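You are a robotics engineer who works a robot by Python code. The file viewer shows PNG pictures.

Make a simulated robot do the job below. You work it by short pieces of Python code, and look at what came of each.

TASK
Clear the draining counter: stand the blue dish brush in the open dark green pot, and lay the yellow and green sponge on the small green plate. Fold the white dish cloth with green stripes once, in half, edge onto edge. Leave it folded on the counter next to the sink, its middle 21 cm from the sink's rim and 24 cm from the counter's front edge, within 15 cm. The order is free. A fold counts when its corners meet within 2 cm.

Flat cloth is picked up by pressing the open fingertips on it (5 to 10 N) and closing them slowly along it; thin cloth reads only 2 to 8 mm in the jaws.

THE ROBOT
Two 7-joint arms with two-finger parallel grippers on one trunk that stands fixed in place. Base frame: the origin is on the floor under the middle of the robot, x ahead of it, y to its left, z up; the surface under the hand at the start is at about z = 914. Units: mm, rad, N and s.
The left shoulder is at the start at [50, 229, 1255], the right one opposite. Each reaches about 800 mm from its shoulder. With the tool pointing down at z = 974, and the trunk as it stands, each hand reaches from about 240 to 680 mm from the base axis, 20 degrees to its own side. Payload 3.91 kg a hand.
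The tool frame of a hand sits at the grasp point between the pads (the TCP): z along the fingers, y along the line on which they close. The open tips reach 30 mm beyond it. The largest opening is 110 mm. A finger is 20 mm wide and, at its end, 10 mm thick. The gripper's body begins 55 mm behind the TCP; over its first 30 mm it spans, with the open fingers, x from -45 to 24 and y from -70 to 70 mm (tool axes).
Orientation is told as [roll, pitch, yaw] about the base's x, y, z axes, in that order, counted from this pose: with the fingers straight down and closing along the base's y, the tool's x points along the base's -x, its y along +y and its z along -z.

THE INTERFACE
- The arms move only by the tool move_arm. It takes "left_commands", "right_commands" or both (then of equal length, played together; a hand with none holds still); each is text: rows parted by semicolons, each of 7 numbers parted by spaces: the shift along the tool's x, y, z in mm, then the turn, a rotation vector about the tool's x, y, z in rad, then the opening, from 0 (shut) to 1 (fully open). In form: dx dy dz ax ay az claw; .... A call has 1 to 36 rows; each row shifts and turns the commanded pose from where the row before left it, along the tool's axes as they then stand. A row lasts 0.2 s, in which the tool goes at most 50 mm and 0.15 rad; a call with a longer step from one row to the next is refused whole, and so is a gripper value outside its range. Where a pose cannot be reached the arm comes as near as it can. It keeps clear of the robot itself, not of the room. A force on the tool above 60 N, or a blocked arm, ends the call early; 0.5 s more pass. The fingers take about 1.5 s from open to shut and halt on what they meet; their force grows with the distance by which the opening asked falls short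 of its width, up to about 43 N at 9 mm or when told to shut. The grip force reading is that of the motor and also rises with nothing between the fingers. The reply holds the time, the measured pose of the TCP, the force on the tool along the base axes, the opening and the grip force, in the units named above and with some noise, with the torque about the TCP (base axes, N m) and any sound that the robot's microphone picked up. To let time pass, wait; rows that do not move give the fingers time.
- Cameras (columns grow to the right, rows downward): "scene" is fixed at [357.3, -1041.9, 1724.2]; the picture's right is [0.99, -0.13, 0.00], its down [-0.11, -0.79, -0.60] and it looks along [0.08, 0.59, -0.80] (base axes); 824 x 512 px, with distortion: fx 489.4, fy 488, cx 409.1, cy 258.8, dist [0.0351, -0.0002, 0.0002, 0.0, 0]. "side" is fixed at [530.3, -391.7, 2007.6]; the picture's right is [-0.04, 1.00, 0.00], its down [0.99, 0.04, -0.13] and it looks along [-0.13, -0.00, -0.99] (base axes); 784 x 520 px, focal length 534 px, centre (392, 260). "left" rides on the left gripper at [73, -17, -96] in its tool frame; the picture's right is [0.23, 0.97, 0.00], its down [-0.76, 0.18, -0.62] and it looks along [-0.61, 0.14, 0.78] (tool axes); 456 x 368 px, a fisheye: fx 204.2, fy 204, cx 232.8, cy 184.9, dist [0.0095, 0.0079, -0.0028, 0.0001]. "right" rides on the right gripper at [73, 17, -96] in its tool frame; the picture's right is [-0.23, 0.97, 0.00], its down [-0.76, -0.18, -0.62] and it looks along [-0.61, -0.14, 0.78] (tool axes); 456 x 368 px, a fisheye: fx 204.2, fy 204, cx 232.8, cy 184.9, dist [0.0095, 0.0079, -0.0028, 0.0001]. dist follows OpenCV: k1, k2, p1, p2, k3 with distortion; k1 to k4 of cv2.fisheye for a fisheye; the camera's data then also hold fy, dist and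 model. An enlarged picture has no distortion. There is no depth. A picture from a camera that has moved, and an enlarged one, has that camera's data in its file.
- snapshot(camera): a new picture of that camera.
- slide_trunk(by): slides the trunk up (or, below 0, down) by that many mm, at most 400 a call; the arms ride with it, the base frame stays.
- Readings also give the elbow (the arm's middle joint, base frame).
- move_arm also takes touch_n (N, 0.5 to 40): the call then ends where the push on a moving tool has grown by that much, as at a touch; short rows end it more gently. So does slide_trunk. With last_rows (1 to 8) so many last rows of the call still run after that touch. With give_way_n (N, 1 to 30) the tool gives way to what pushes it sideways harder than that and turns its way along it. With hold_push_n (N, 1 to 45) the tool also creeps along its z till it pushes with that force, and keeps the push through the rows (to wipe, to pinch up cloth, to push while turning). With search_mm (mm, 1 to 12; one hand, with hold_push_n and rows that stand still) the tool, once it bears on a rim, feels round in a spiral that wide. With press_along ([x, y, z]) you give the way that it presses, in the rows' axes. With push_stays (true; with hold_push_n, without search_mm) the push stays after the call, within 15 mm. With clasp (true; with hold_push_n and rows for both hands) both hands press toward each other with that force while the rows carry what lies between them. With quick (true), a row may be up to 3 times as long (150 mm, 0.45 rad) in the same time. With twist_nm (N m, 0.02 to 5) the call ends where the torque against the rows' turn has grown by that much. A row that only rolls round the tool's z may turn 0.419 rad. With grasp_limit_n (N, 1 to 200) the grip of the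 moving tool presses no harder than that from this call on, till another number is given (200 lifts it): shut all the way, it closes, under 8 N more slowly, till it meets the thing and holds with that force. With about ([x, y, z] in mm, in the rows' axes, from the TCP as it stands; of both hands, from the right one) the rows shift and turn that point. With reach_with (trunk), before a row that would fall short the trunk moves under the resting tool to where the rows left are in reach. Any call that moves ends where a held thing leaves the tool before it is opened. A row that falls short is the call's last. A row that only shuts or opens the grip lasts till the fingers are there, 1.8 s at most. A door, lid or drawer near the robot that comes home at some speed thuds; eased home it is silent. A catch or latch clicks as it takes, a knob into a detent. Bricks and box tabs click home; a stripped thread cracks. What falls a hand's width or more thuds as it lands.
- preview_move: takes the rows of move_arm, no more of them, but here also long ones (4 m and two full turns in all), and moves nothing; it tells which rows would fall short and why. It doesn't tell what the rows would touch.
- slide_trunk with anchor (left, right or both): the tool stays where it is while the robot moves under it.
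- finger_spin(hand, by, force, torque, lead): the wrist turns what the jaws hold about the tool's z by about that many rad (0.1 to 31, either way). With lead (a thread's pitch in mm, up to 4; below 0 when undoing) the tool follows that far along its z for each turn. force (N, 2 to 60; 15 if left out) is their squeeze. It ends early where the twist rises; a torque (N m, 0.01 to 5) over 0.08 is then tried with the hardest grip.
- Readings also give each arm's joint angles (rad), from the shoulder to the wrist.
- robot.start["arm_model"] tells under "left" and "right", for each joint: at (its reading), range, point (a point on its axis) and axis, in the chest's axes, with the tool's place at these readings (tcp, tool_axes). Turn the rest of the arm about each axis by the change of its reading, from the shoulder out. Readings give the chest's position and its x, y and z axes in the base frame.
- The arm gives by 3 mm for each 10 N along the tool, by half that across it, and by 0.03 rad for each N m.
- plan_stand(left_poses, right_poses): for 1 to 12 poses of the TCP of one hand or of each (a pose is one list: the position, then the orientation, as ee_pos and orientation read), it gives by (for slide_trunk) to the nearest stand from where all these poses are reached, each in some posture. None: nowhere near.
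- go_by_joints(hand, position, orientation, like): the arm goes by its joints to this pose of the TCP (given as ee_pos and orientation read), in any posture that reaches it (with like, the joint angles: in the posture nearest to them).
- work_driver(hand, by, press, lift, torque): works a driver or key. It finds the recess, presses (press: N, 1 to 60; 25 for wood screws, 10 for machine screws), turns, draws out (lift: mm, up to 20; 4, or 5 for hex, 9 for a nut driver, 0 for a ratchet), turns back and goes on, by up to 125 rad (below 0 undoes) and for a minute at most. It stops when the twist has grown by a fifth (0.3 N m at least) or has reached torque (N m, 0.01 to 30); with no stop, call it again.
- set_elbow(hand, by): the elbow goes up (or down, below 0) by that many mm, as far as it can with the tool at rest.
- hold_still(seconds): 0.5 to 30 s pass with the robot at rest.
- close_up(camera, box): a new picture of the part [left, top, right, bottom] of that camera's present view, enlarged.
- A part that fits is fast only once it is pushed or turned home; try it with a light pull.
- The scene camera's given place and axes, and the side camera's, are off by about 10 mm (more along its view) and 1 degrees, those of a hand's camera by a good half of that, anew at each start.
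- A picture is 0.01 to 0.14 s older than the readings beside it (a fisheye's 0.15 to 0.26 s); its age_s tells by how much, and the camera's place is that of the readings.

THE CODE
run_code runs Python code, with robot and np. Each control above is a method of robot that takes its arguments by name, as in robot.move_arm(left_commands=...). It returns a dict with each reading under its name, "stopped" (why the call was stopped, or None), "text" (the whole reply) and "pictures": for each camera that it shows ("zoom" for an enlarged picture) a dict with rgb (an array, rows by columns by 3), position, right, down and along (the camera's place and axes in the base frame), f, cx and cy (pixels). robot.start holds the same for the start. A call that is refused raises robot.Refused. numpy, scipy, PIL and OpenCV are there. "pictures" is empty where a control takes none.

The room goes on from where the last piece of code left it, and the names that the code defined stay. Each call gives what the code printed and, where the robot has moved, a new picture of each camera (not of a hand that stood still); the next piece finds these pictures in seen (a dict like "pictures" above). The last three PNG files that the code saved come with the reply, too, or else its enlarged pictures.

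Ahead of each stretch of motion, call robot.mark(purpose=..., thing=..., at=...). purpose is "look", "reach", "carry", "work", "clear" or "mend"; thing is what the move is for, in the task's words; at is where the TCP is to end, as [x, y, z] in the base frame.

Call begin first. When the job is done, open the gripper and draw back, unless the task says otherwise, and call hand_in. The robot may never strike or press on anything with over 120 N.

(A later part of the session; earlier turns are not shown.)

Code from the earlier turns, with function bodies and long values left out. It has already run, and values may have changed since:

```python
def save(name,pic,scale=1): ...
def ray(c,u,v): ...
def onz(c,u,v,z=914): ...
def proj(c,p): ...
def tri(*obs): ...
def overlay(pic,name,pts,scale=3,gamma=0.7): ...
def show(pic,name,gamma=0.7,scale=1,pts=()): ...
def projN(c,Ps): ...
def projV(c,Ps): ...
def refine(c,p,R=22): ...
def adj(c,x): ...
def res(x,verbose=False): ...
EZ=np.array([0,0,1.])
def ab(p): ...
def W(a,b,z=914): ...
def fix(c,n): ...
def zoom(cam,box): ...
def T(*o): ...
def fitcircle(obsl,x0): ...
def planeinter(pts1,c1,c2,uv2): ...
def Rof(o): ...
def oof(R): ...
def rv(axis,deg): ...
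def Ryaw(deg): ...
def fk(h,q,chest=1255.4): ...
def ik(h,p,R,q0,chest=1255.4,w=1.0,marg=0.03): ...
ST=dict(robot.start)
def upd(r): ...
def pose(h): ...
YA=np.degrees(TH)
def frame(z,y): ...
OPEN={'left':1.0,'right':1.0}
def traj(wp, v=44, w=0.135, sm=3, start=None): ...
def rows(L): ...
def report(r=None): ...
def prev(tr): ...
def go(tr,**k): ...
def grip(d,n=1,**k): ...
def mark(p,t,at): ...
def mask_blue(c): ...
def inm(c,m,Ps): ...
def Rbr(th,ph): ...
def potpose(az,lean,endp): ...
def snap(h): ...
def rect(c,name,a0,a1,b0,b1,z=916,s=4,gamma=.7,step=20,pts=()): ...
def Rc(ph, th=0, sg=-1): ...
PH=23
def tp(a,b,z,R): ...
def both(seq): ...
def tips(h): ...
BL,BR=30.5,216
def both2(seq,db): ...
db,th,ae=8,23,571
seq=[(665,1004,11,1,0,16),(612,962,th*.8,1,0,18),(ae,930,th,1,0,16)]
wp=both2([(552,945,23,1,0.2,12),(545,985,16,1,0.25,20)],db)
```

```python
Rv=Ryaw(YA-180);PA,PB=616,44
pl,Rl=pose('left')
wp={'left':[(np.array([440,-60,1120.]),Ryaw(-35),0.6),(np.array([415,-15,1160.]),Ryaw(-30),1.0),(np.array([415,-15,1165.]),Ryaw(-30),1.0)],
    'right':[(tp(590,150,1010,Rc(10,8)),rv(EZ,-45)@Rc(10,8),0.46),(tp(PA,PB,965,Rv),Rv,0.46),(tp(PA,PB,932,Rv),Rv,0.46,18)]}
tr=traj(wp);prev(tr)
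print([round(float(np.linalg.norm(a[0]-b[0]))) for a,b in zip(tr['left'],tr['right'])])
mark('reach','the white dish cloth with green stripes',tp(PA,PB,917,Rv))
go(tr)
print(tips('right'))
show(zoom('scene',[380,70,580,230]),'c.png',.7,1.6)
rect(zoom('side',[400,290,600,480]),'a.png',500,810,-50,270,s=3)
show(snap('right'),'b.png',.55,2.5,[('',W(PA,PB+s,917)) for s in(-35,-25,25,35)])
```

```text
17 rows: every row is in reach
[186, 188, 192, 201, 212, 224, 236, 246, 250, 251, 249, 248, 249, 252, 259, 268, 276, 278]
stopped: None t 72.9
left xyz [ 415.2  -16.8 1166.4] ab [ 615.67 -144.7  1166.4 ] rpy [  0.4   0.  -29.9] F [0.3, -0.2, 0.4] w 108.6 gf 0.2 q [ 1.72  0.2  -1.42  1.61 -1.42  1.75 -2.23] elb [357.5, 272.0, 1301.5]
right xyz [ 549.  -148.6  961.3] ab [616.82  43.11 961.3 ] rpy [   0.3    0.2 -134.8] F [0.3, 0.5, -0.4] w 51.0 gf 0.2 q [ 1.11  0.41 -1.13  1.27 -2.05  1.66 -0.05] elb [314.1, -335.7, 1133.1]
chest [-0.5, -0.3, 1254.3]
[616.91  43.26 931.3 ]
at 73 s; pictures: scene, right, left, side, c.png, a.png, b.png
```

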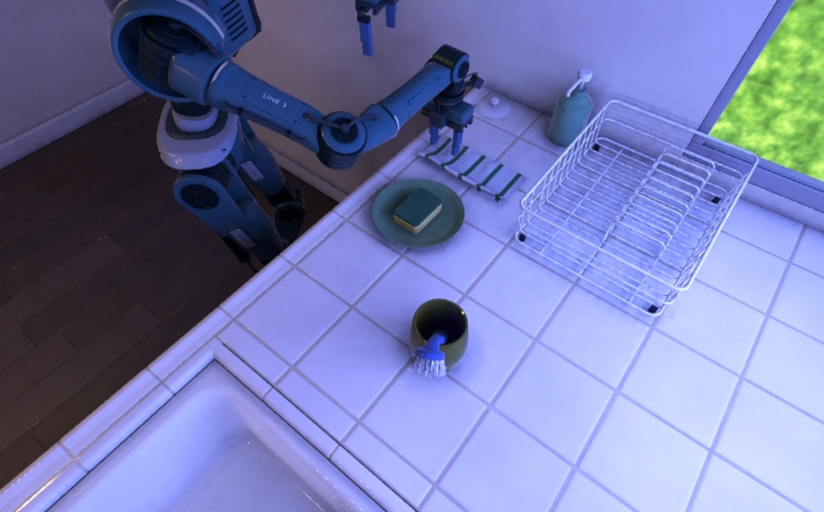

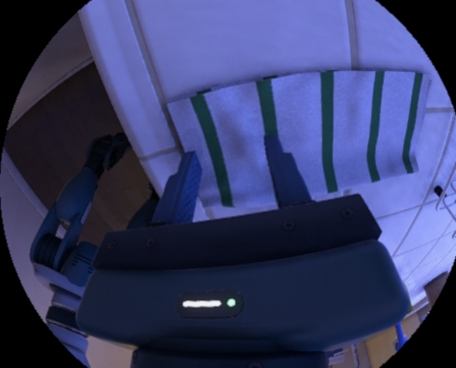

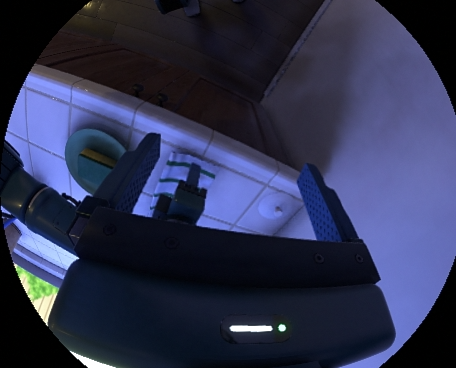

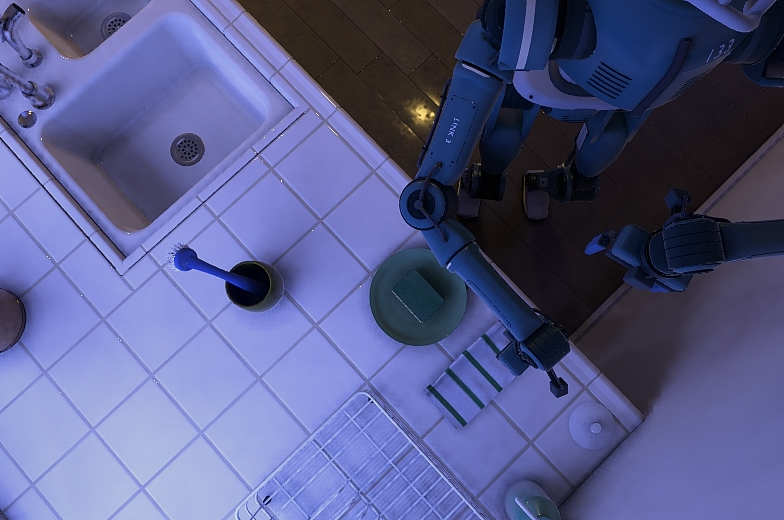

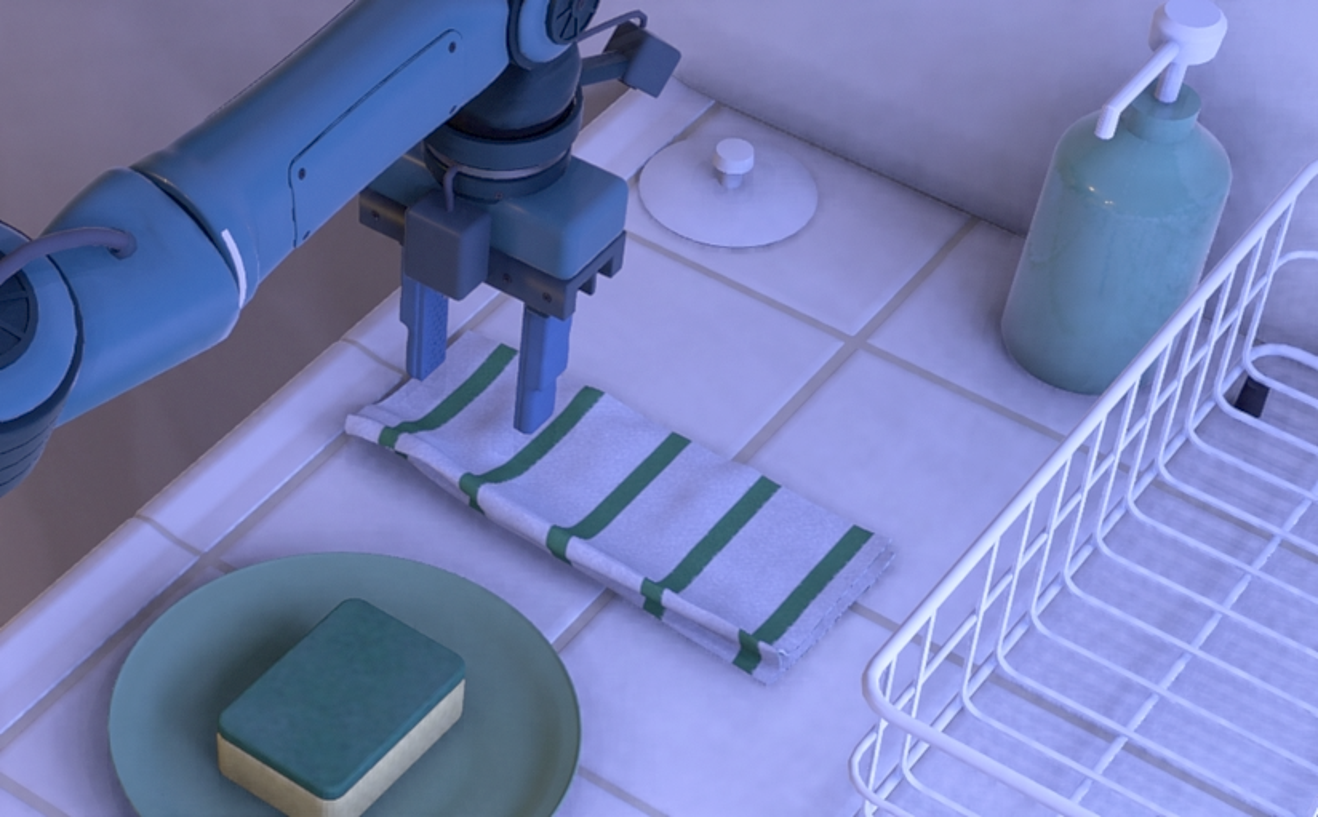

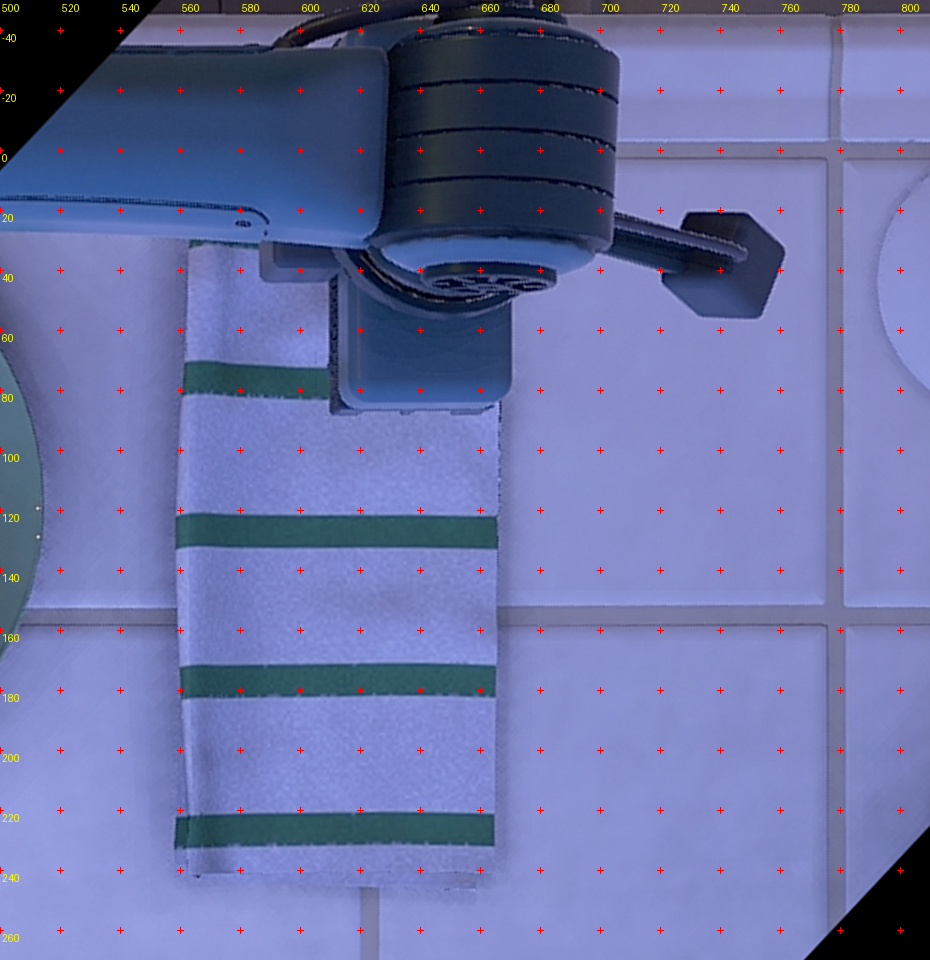

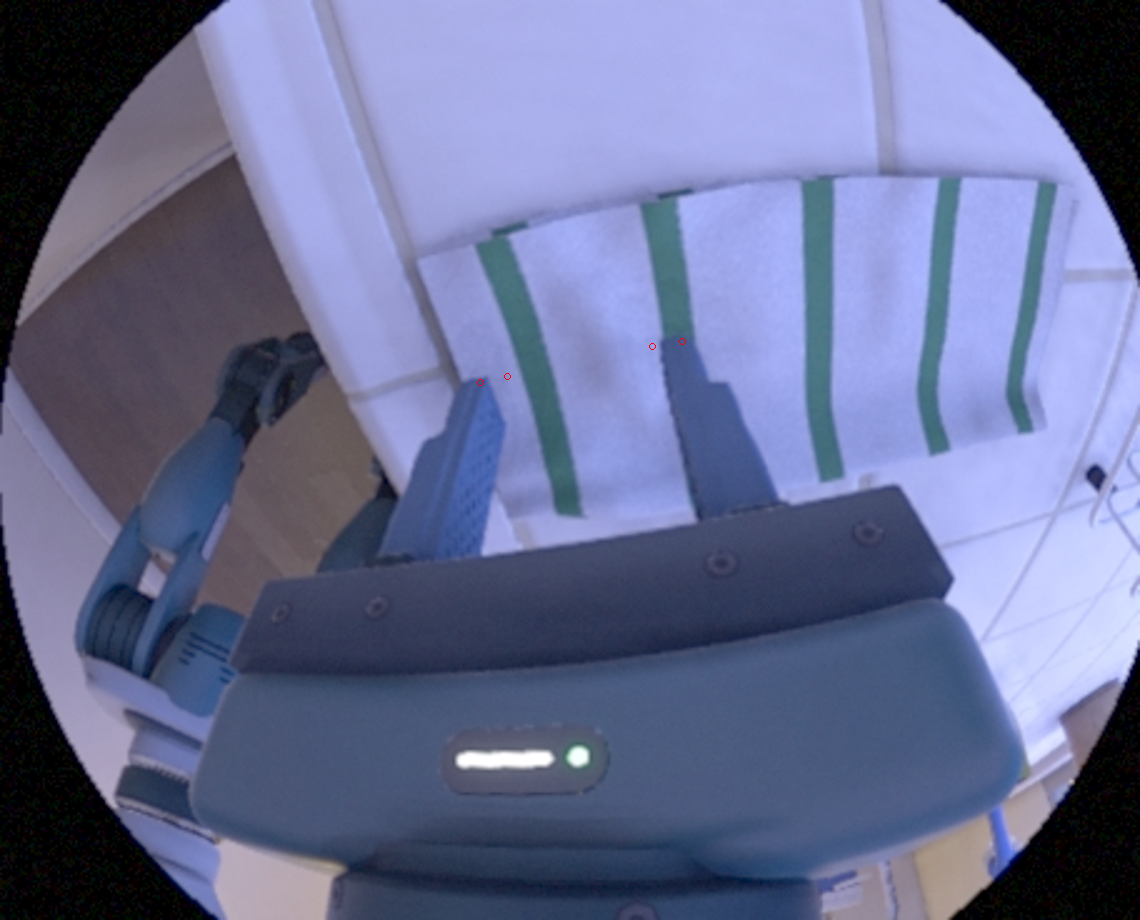

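```python
r=go(traj({'right':[(tp(PA,PB+1,912,Rv),Rv,0.46,3.5)]},sm=1),touch_n=3)
print(tips('right'))
mark('work','the white dish cloth with green stripes',tp(PA,PB,917,Rv))
cmd='; '.join('0 0 0 0 0 0 %.3f'%o for o in [0.46]*3+list(np.linspace(0.46,0,7)[1:]))
r=upd(robot.move_arm(right_commands=cmd,hold_push_n=7));OPEN.update(right=0);report(r)
print(tips('right'))
show(zoom('scene',[400,110,540,220]),'c.png',.7,1.6)
show(zoom('right',[140,40,340,220]),'b.png',.55,2)
rect(zoom('side',[400,290,600,480]),'a.png',500,810,-50,270,s=3)
```

```text
stopped: stopped in row 7 (right hand): the force on the tool changed by as much as was asked; the commanded pose now lies on the row's line, as far along as the tool got t 74.8
left xyz [ 415.   -16.8 1166.3] ab [ 615.53 -144.84 1166.3 ] rpy [  0.4   0.  -29.9] F [0.0, -0.1, 0.3] w 108.6 gf 0.1 q [ 1.72  0.2  -1.42  1.61 -1.42  1.75 -2.23] elb [352.3, 272.2, 1301.8]
right xyz [ 549.9 -150.1  946. ] ab [616.39  44.8  946.  ] rpy [  -0.2   -0.1 -135.2] F [-0.1, 0.0, 1.4] w 51.0 gf 0.1 q [ 1.1   0.4  -1.14  1.23 -2.05  1.63 -0.06] elb [312.9, -333.9, 1127.6]
chest [-0.8, -0.3, 1254.2]
[616.36  44.71 916.  ]
stopped: None t 82.7
left xyz [ 414.7  -16.6 1166.5] ab [ 615.46 -145.2  1166.5 ] rpy [  0.4   0.  -29.9] F [0.1, 0.6, 0.0] w 108.6 gf 0.1 q [ 1.72  0.2  -1.42  1.61 -1.42  1.75 -2.23] elb [352.3, 272.2, 1301.8]
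right xyz [ 549.6 -148.3  945.4] ab [617.46  43.32 945.4 ] rpy [  -0.3    0.1 -134.9] F [0.0, 0.9, 7.2] w 8.3 gf 3.9 q [ 1.1   0.41 -1.14  1.23 -2.05  1.62 -0.07] elb [312.9, -333.9, 1127.6]
chest [-1.2, 0.6, 1254.2]
[617.52  43.17 915.4 ]
at 83 s; pictures: scene, right, side, c.png, b.png, a.png
```

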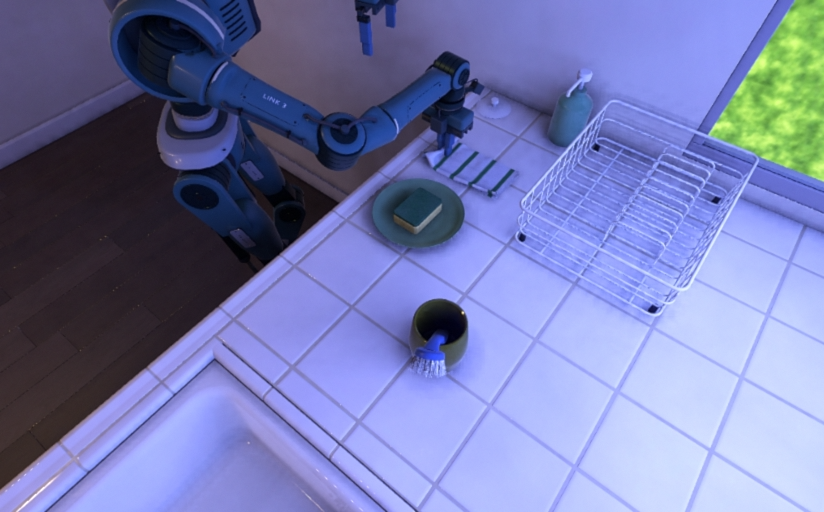

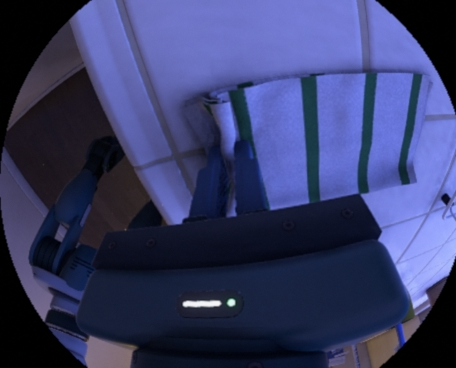

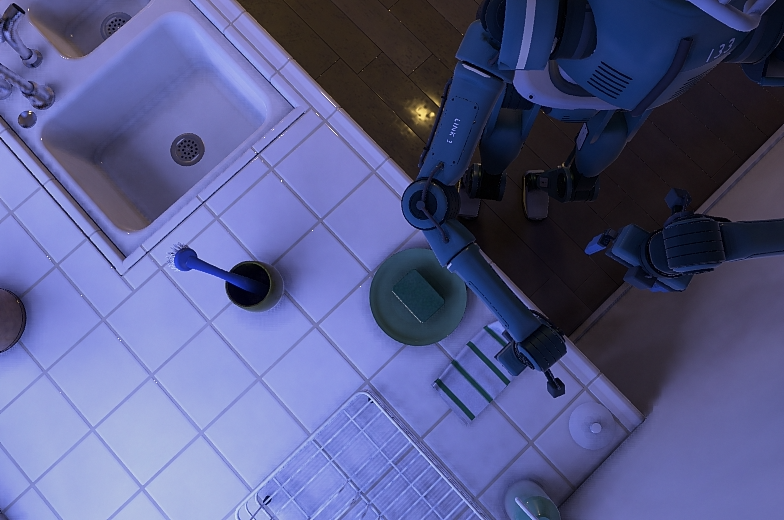

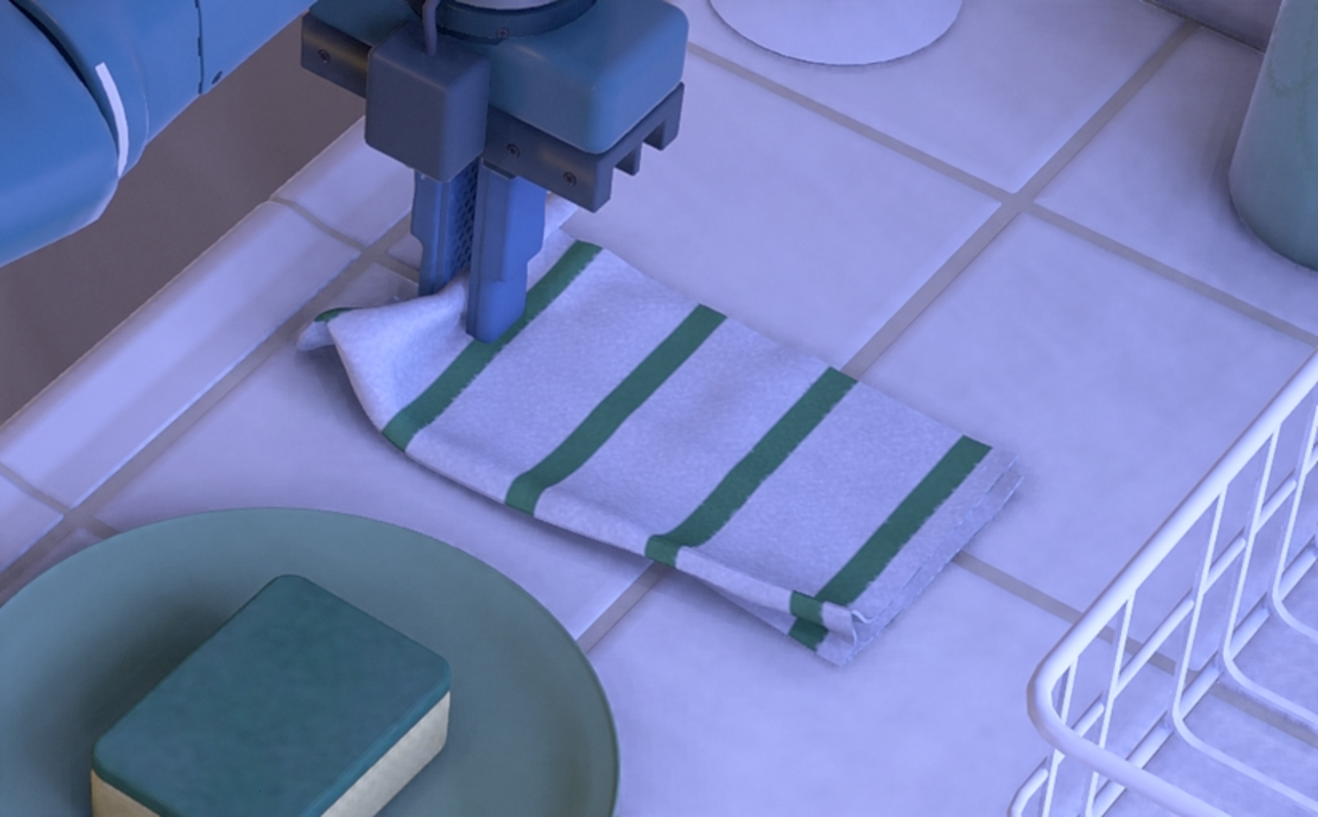

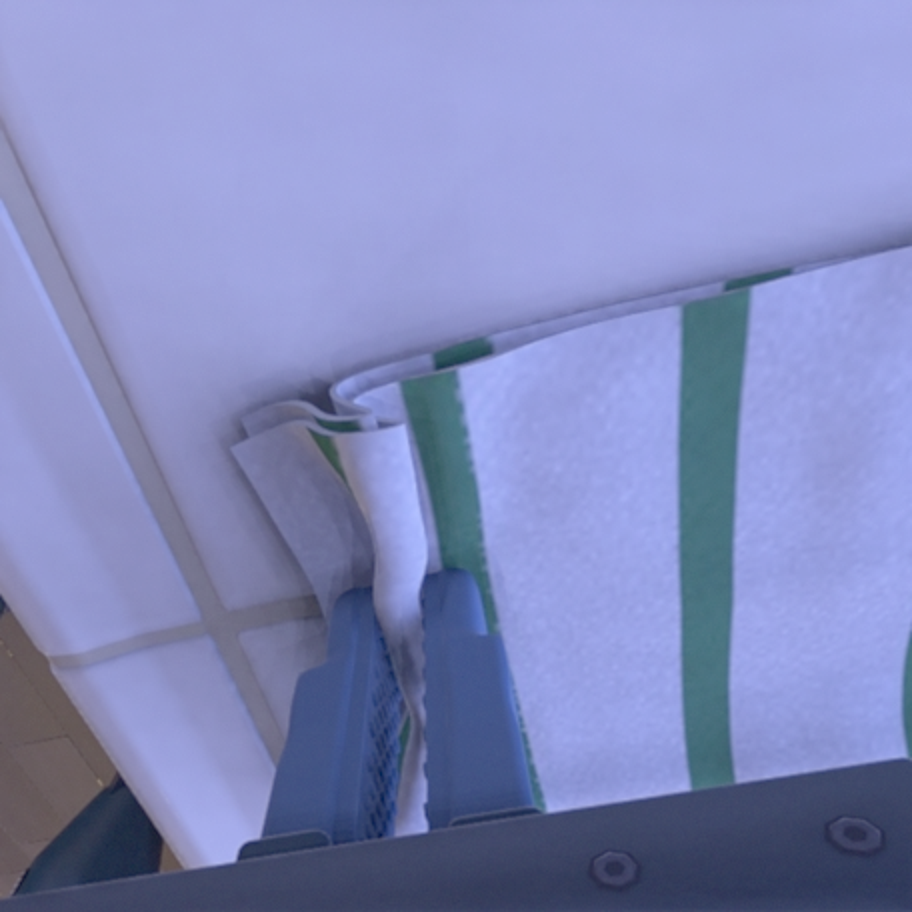

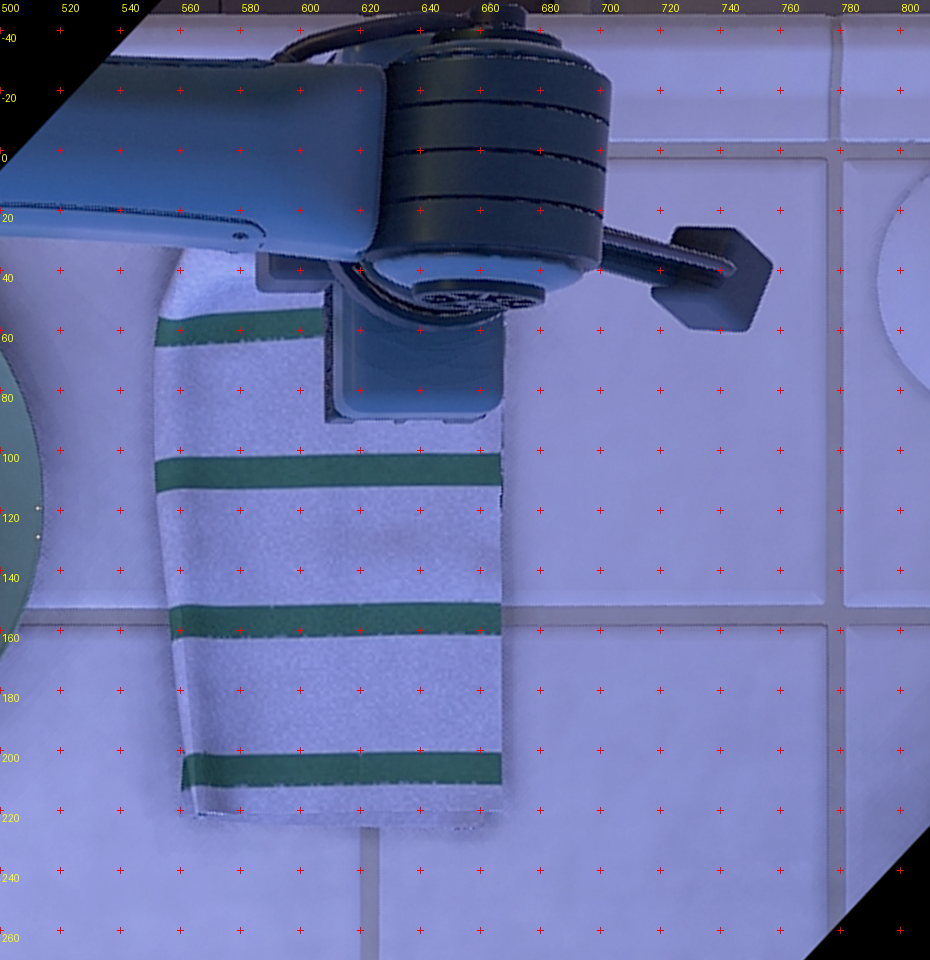

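```python
Rl2=Ryaw(YA-90)
def Ry(f): return Ryaw(YA-180+90*f)
mark('carry','the white dish cloth with green stripes',tp(92,197,918,Rl2))
wp=[(tp(617,50,945,Rv),Rv,0,15),(tp(612,115,1050,Rv),Rv,0,26),(tp(595,150,1145,Ry(.12)),Ry(.12),0,26)]
tr=traj({'right':wp},sm=2);prev(tr)
r=go(tr)
print(tips('right'))
show(zoom('scene',[370,0,600,230]),'c.png',.7,1.8)
show(zoom('right',[130,40,340,220]),'b.png',.55,2)
```

```text
13 rows: every row is in reach
stopped: None t 85.7
left xyz [ 415.3  -16.8 1166.2] ab [ 615.74 -144.63 1166.2 ] rpy [  0.4   0.  -29.9] F [0.2, 0.8, 0.9] w 108.6 gf 0.1 q [ 1.71  0.2  -1.42  1.61 -1.42  1.75 -2.23] elb [353.5, 274.9, 1303.0]
right xyz [ 609.3 -241.1 1172.9] ab [ 593.9   151.12 1172.9 ] rpy [   0.2   -0.2 -124.3] F [0.6, 0.2, -1.0] w 5.0 gf 38.3 q [ 1.61  0.41 -1.19  0.86 -1.81  1.89 -0.56] elb [340.7, -336.2, 1274.0]
chest [1.0, -0.6, 1254.9]
[ 593.8   151.23 1142.9 ]
at 88 s; pictures: scene, right, side, c.png, b.png
```

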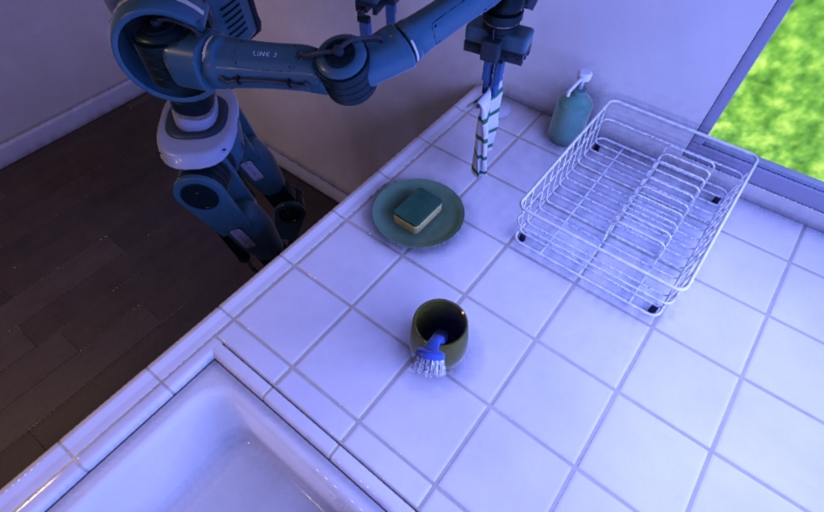

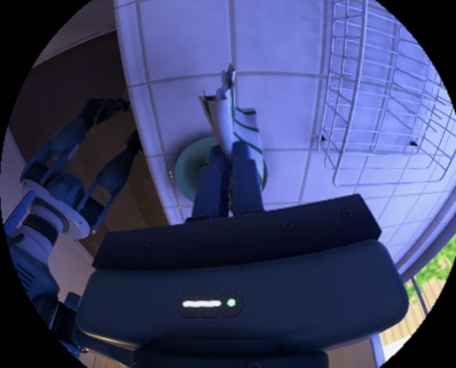

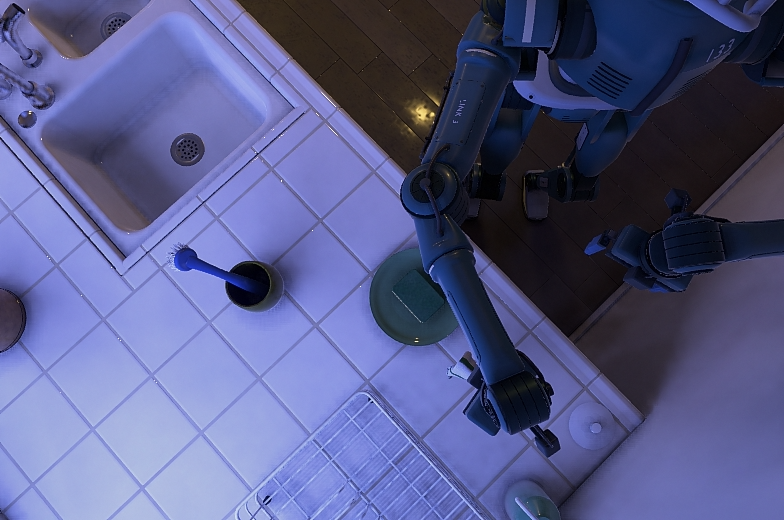

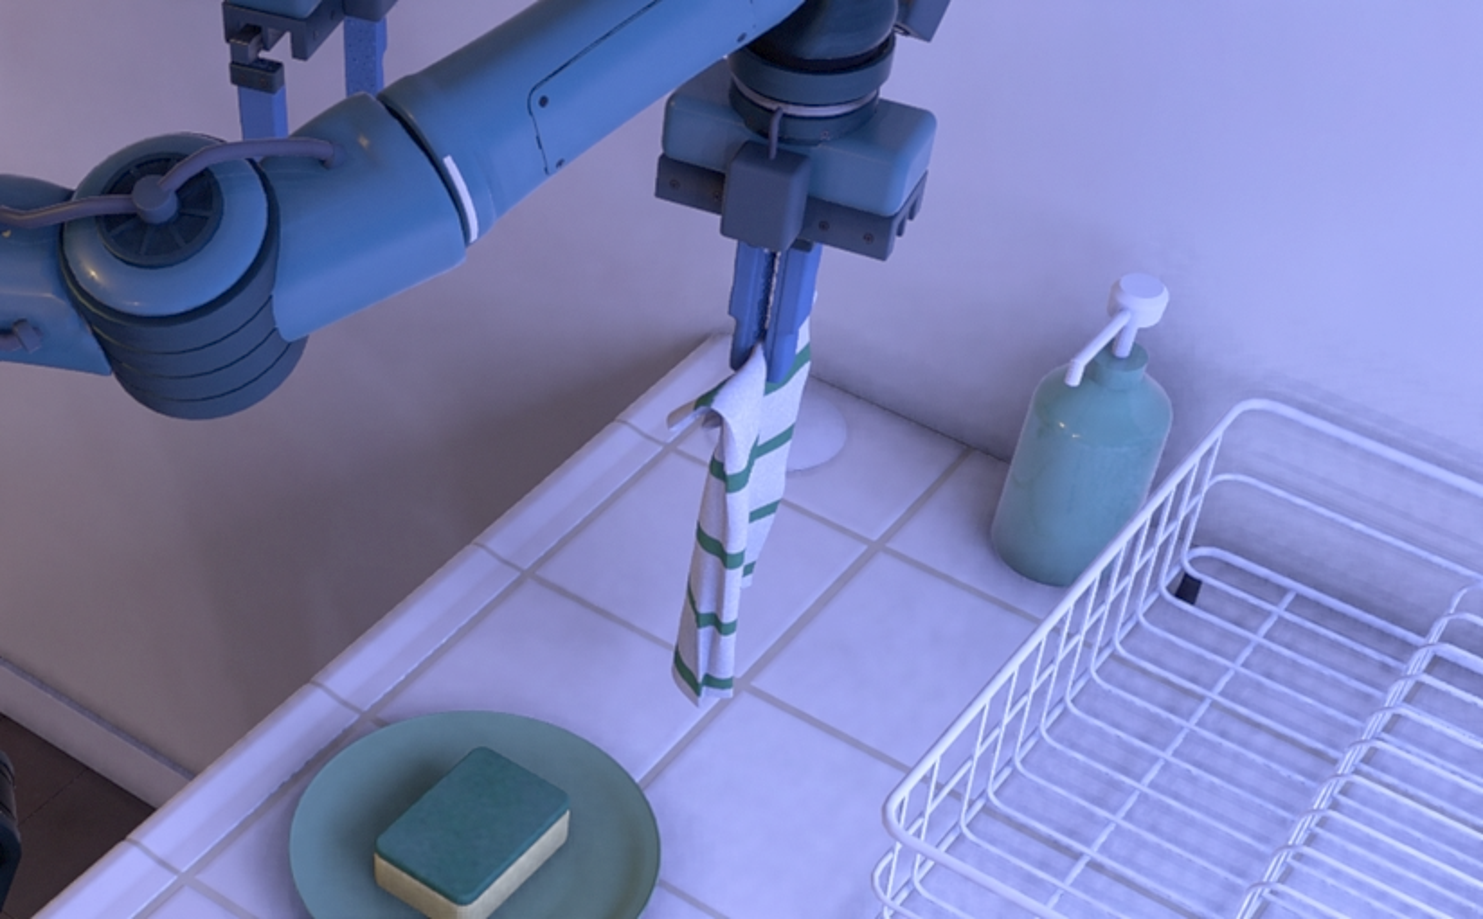

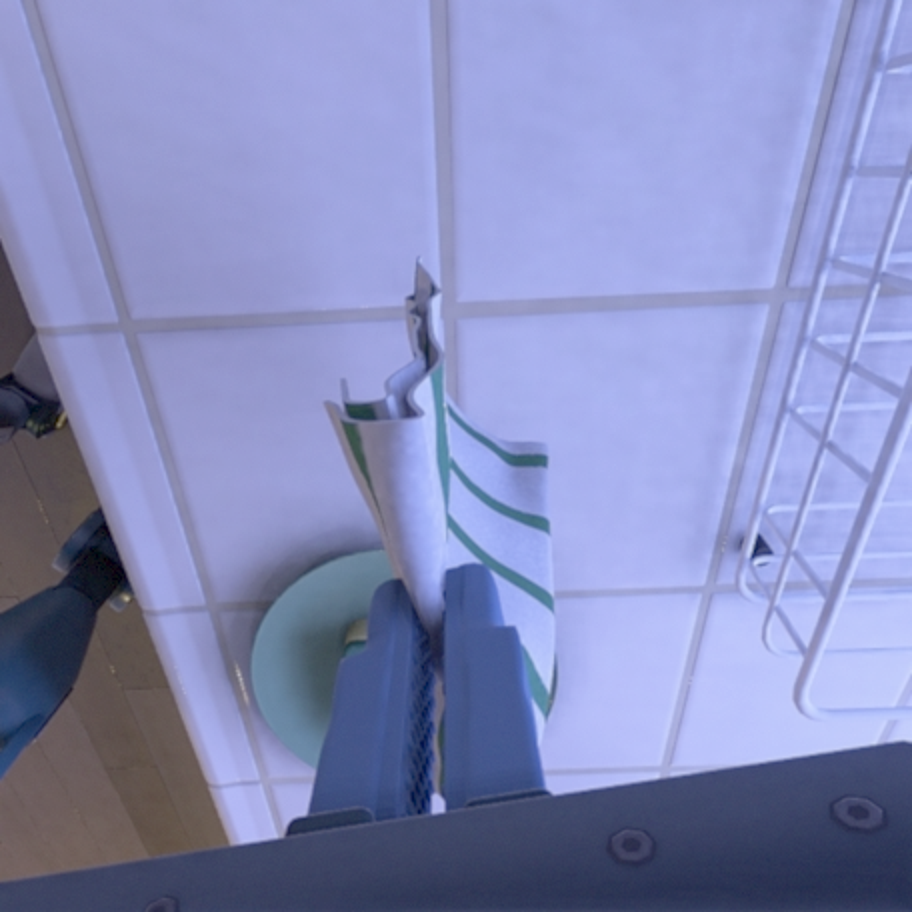

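```python
TB=199
wp=[(tp(450,190,1160,Ry(.7)),Ry(.7),0,34),(tp(322,TB,1135,Rl2),Rl2,0,28),(tp(284,TB,1086,Rl2),Rl2,0,18),(tp(185,TB,995,Rl2),Rl2,0,20),(tp(97,TB,942,Rl2),Rl2,0,18)]
tr=traj({'right':wp},sm=2);prev(tr)
r=go(tr)
print(tips('right'))
show(zoom('scene',[270,200,490,390]),'c.png',.7,1.8)
show(zoom('right',[120,30,380,230]),'b.png',.55,2)
rect(zoom('side',[180,130,400,330]),'a.png',-20,340,80,320,s=3)
```

```text
30 rows: every row is in reach
stopped: None t 95.3
left xyz [ 415.2  -16.8 1166.3] ab [ 615.67 -144.7  1166.3 ] rpy [  0.4   0.  -29.9] F [0.1, -1.2, -0.1] w 108.6 gf 0.1 q [ 1.71  0.2  -1.42  1.61 -1.43  1.75 -2.23] elb [353.5, 274.9, 1303.0]
right xyz [ 293.8 -627.6  972.2] ab [ 97.44 200.62 972.2 ] rpy [  0.    0.1 -44.7] F [-0.2, 1.2, -0.7] w 3.0 gf 29.4 q [ 1.24  1.72 -1.59  1.49 -1.49  1.22 -2.61] elb [25.6, -538.6, 1261.5]
chest [-0.6, 0.2, 1255.7]
[ 97.44 200.59 942.2 ]
at 96 s; pictures: scene, right, side, c.png, b.png, a.png
```

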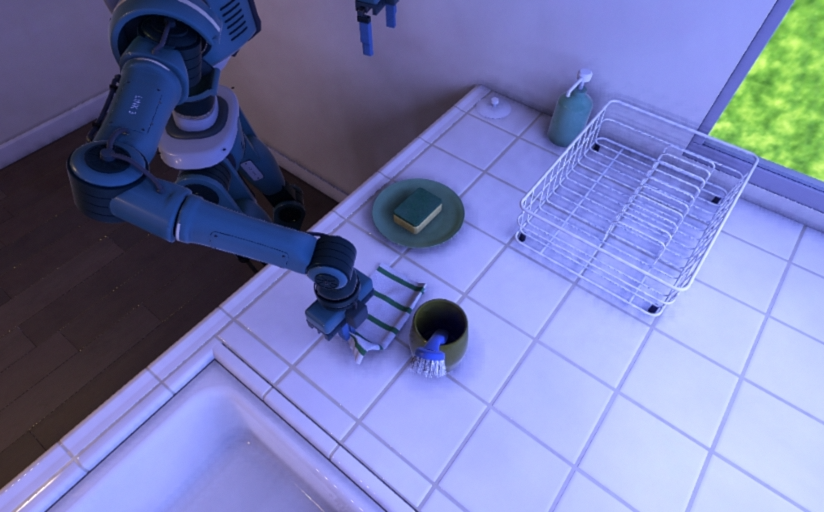

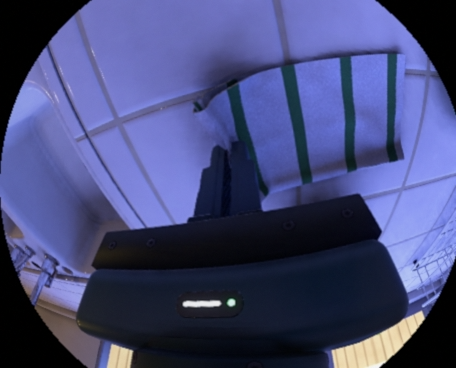

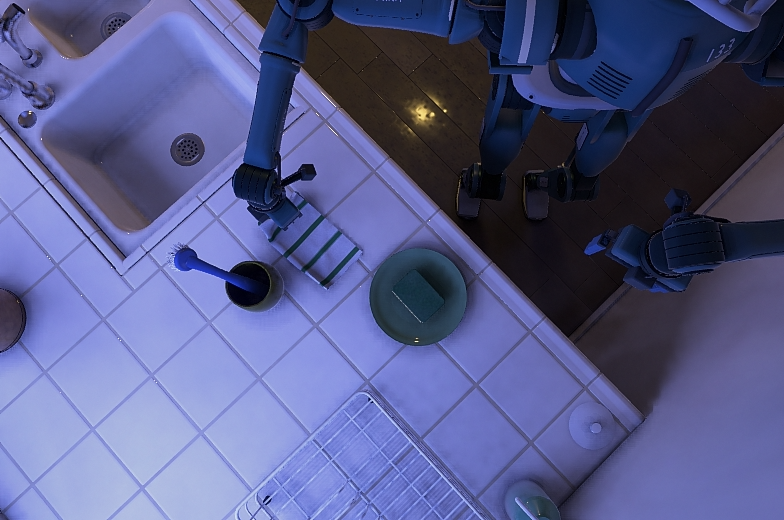

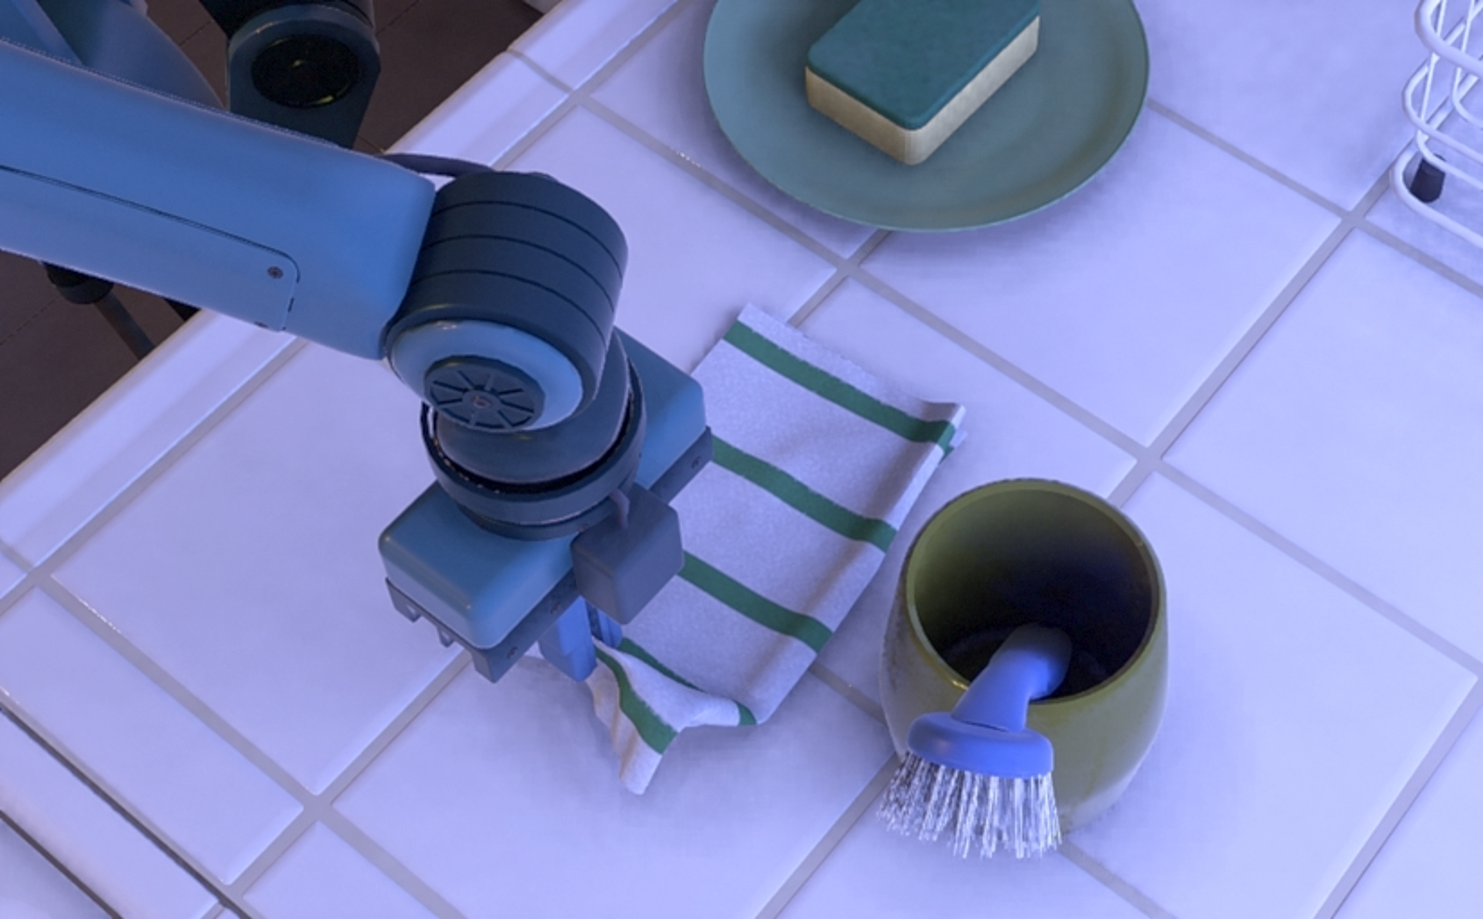

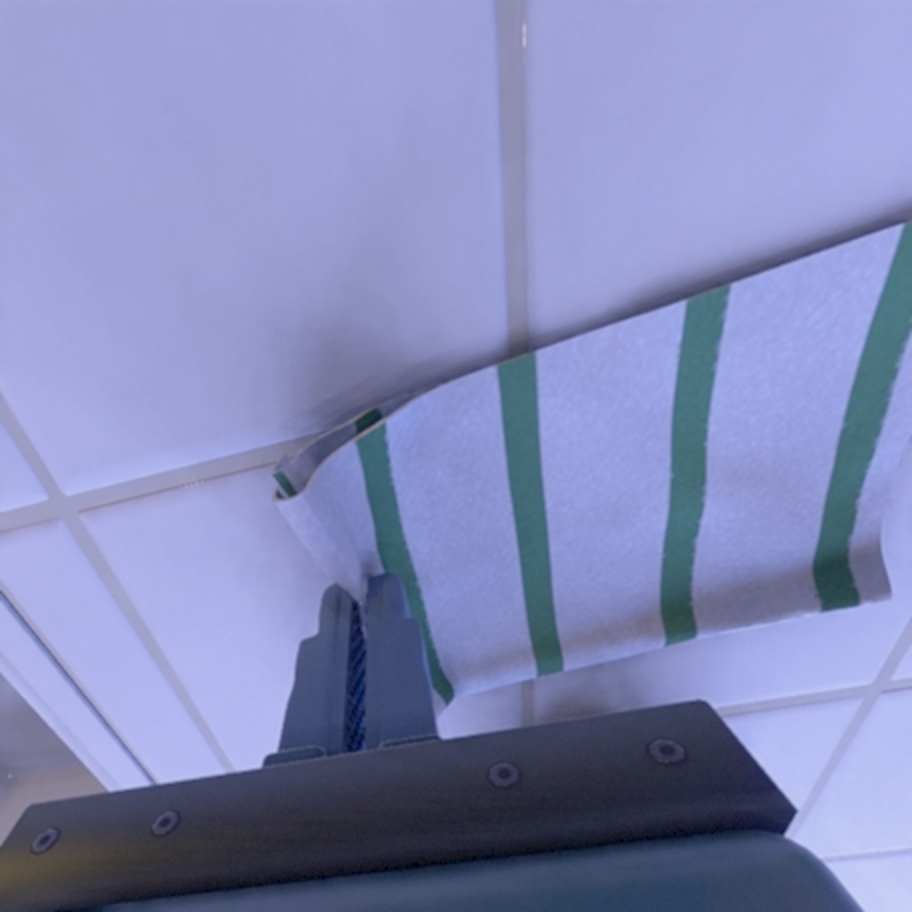

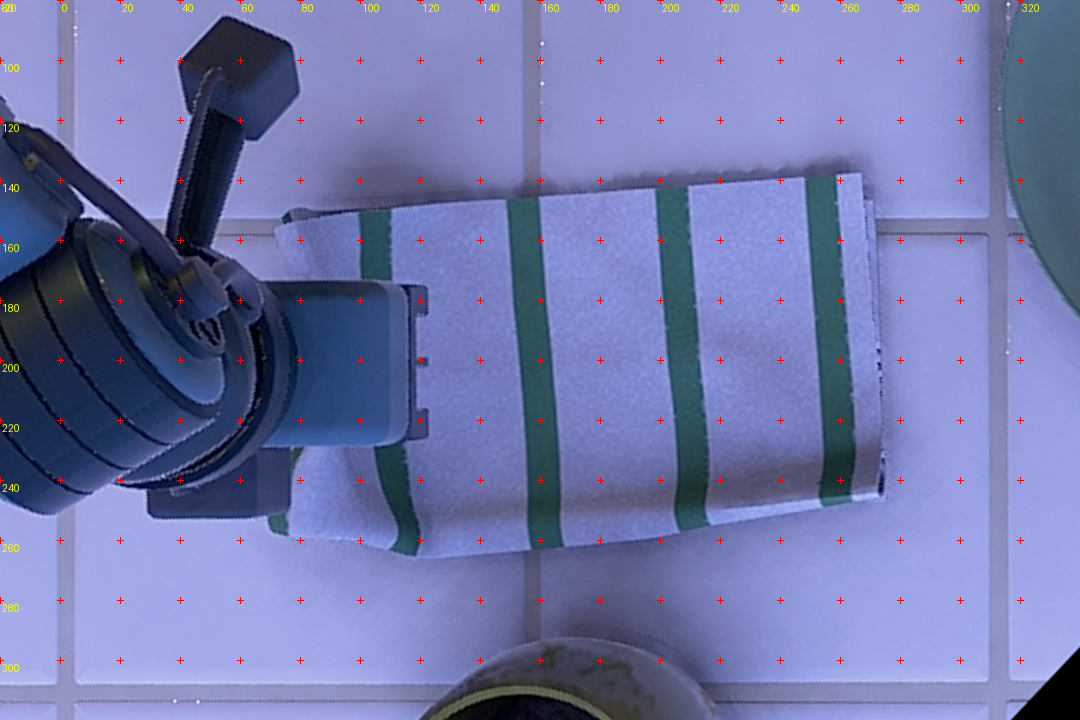

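```python
zf=zoom('right',[180,85,260,165]);show(zf,'a.png',.5,2)
zg=zoom('scene',[325,315,395,375]);show(zg,'b.png',.7,1.5)
zh=zoom('side',[255,170,325,230]);show(zh,'c.png',.6,1.5)
```

```text
at 96 s; pictures: a.png, b.png, c.png
```

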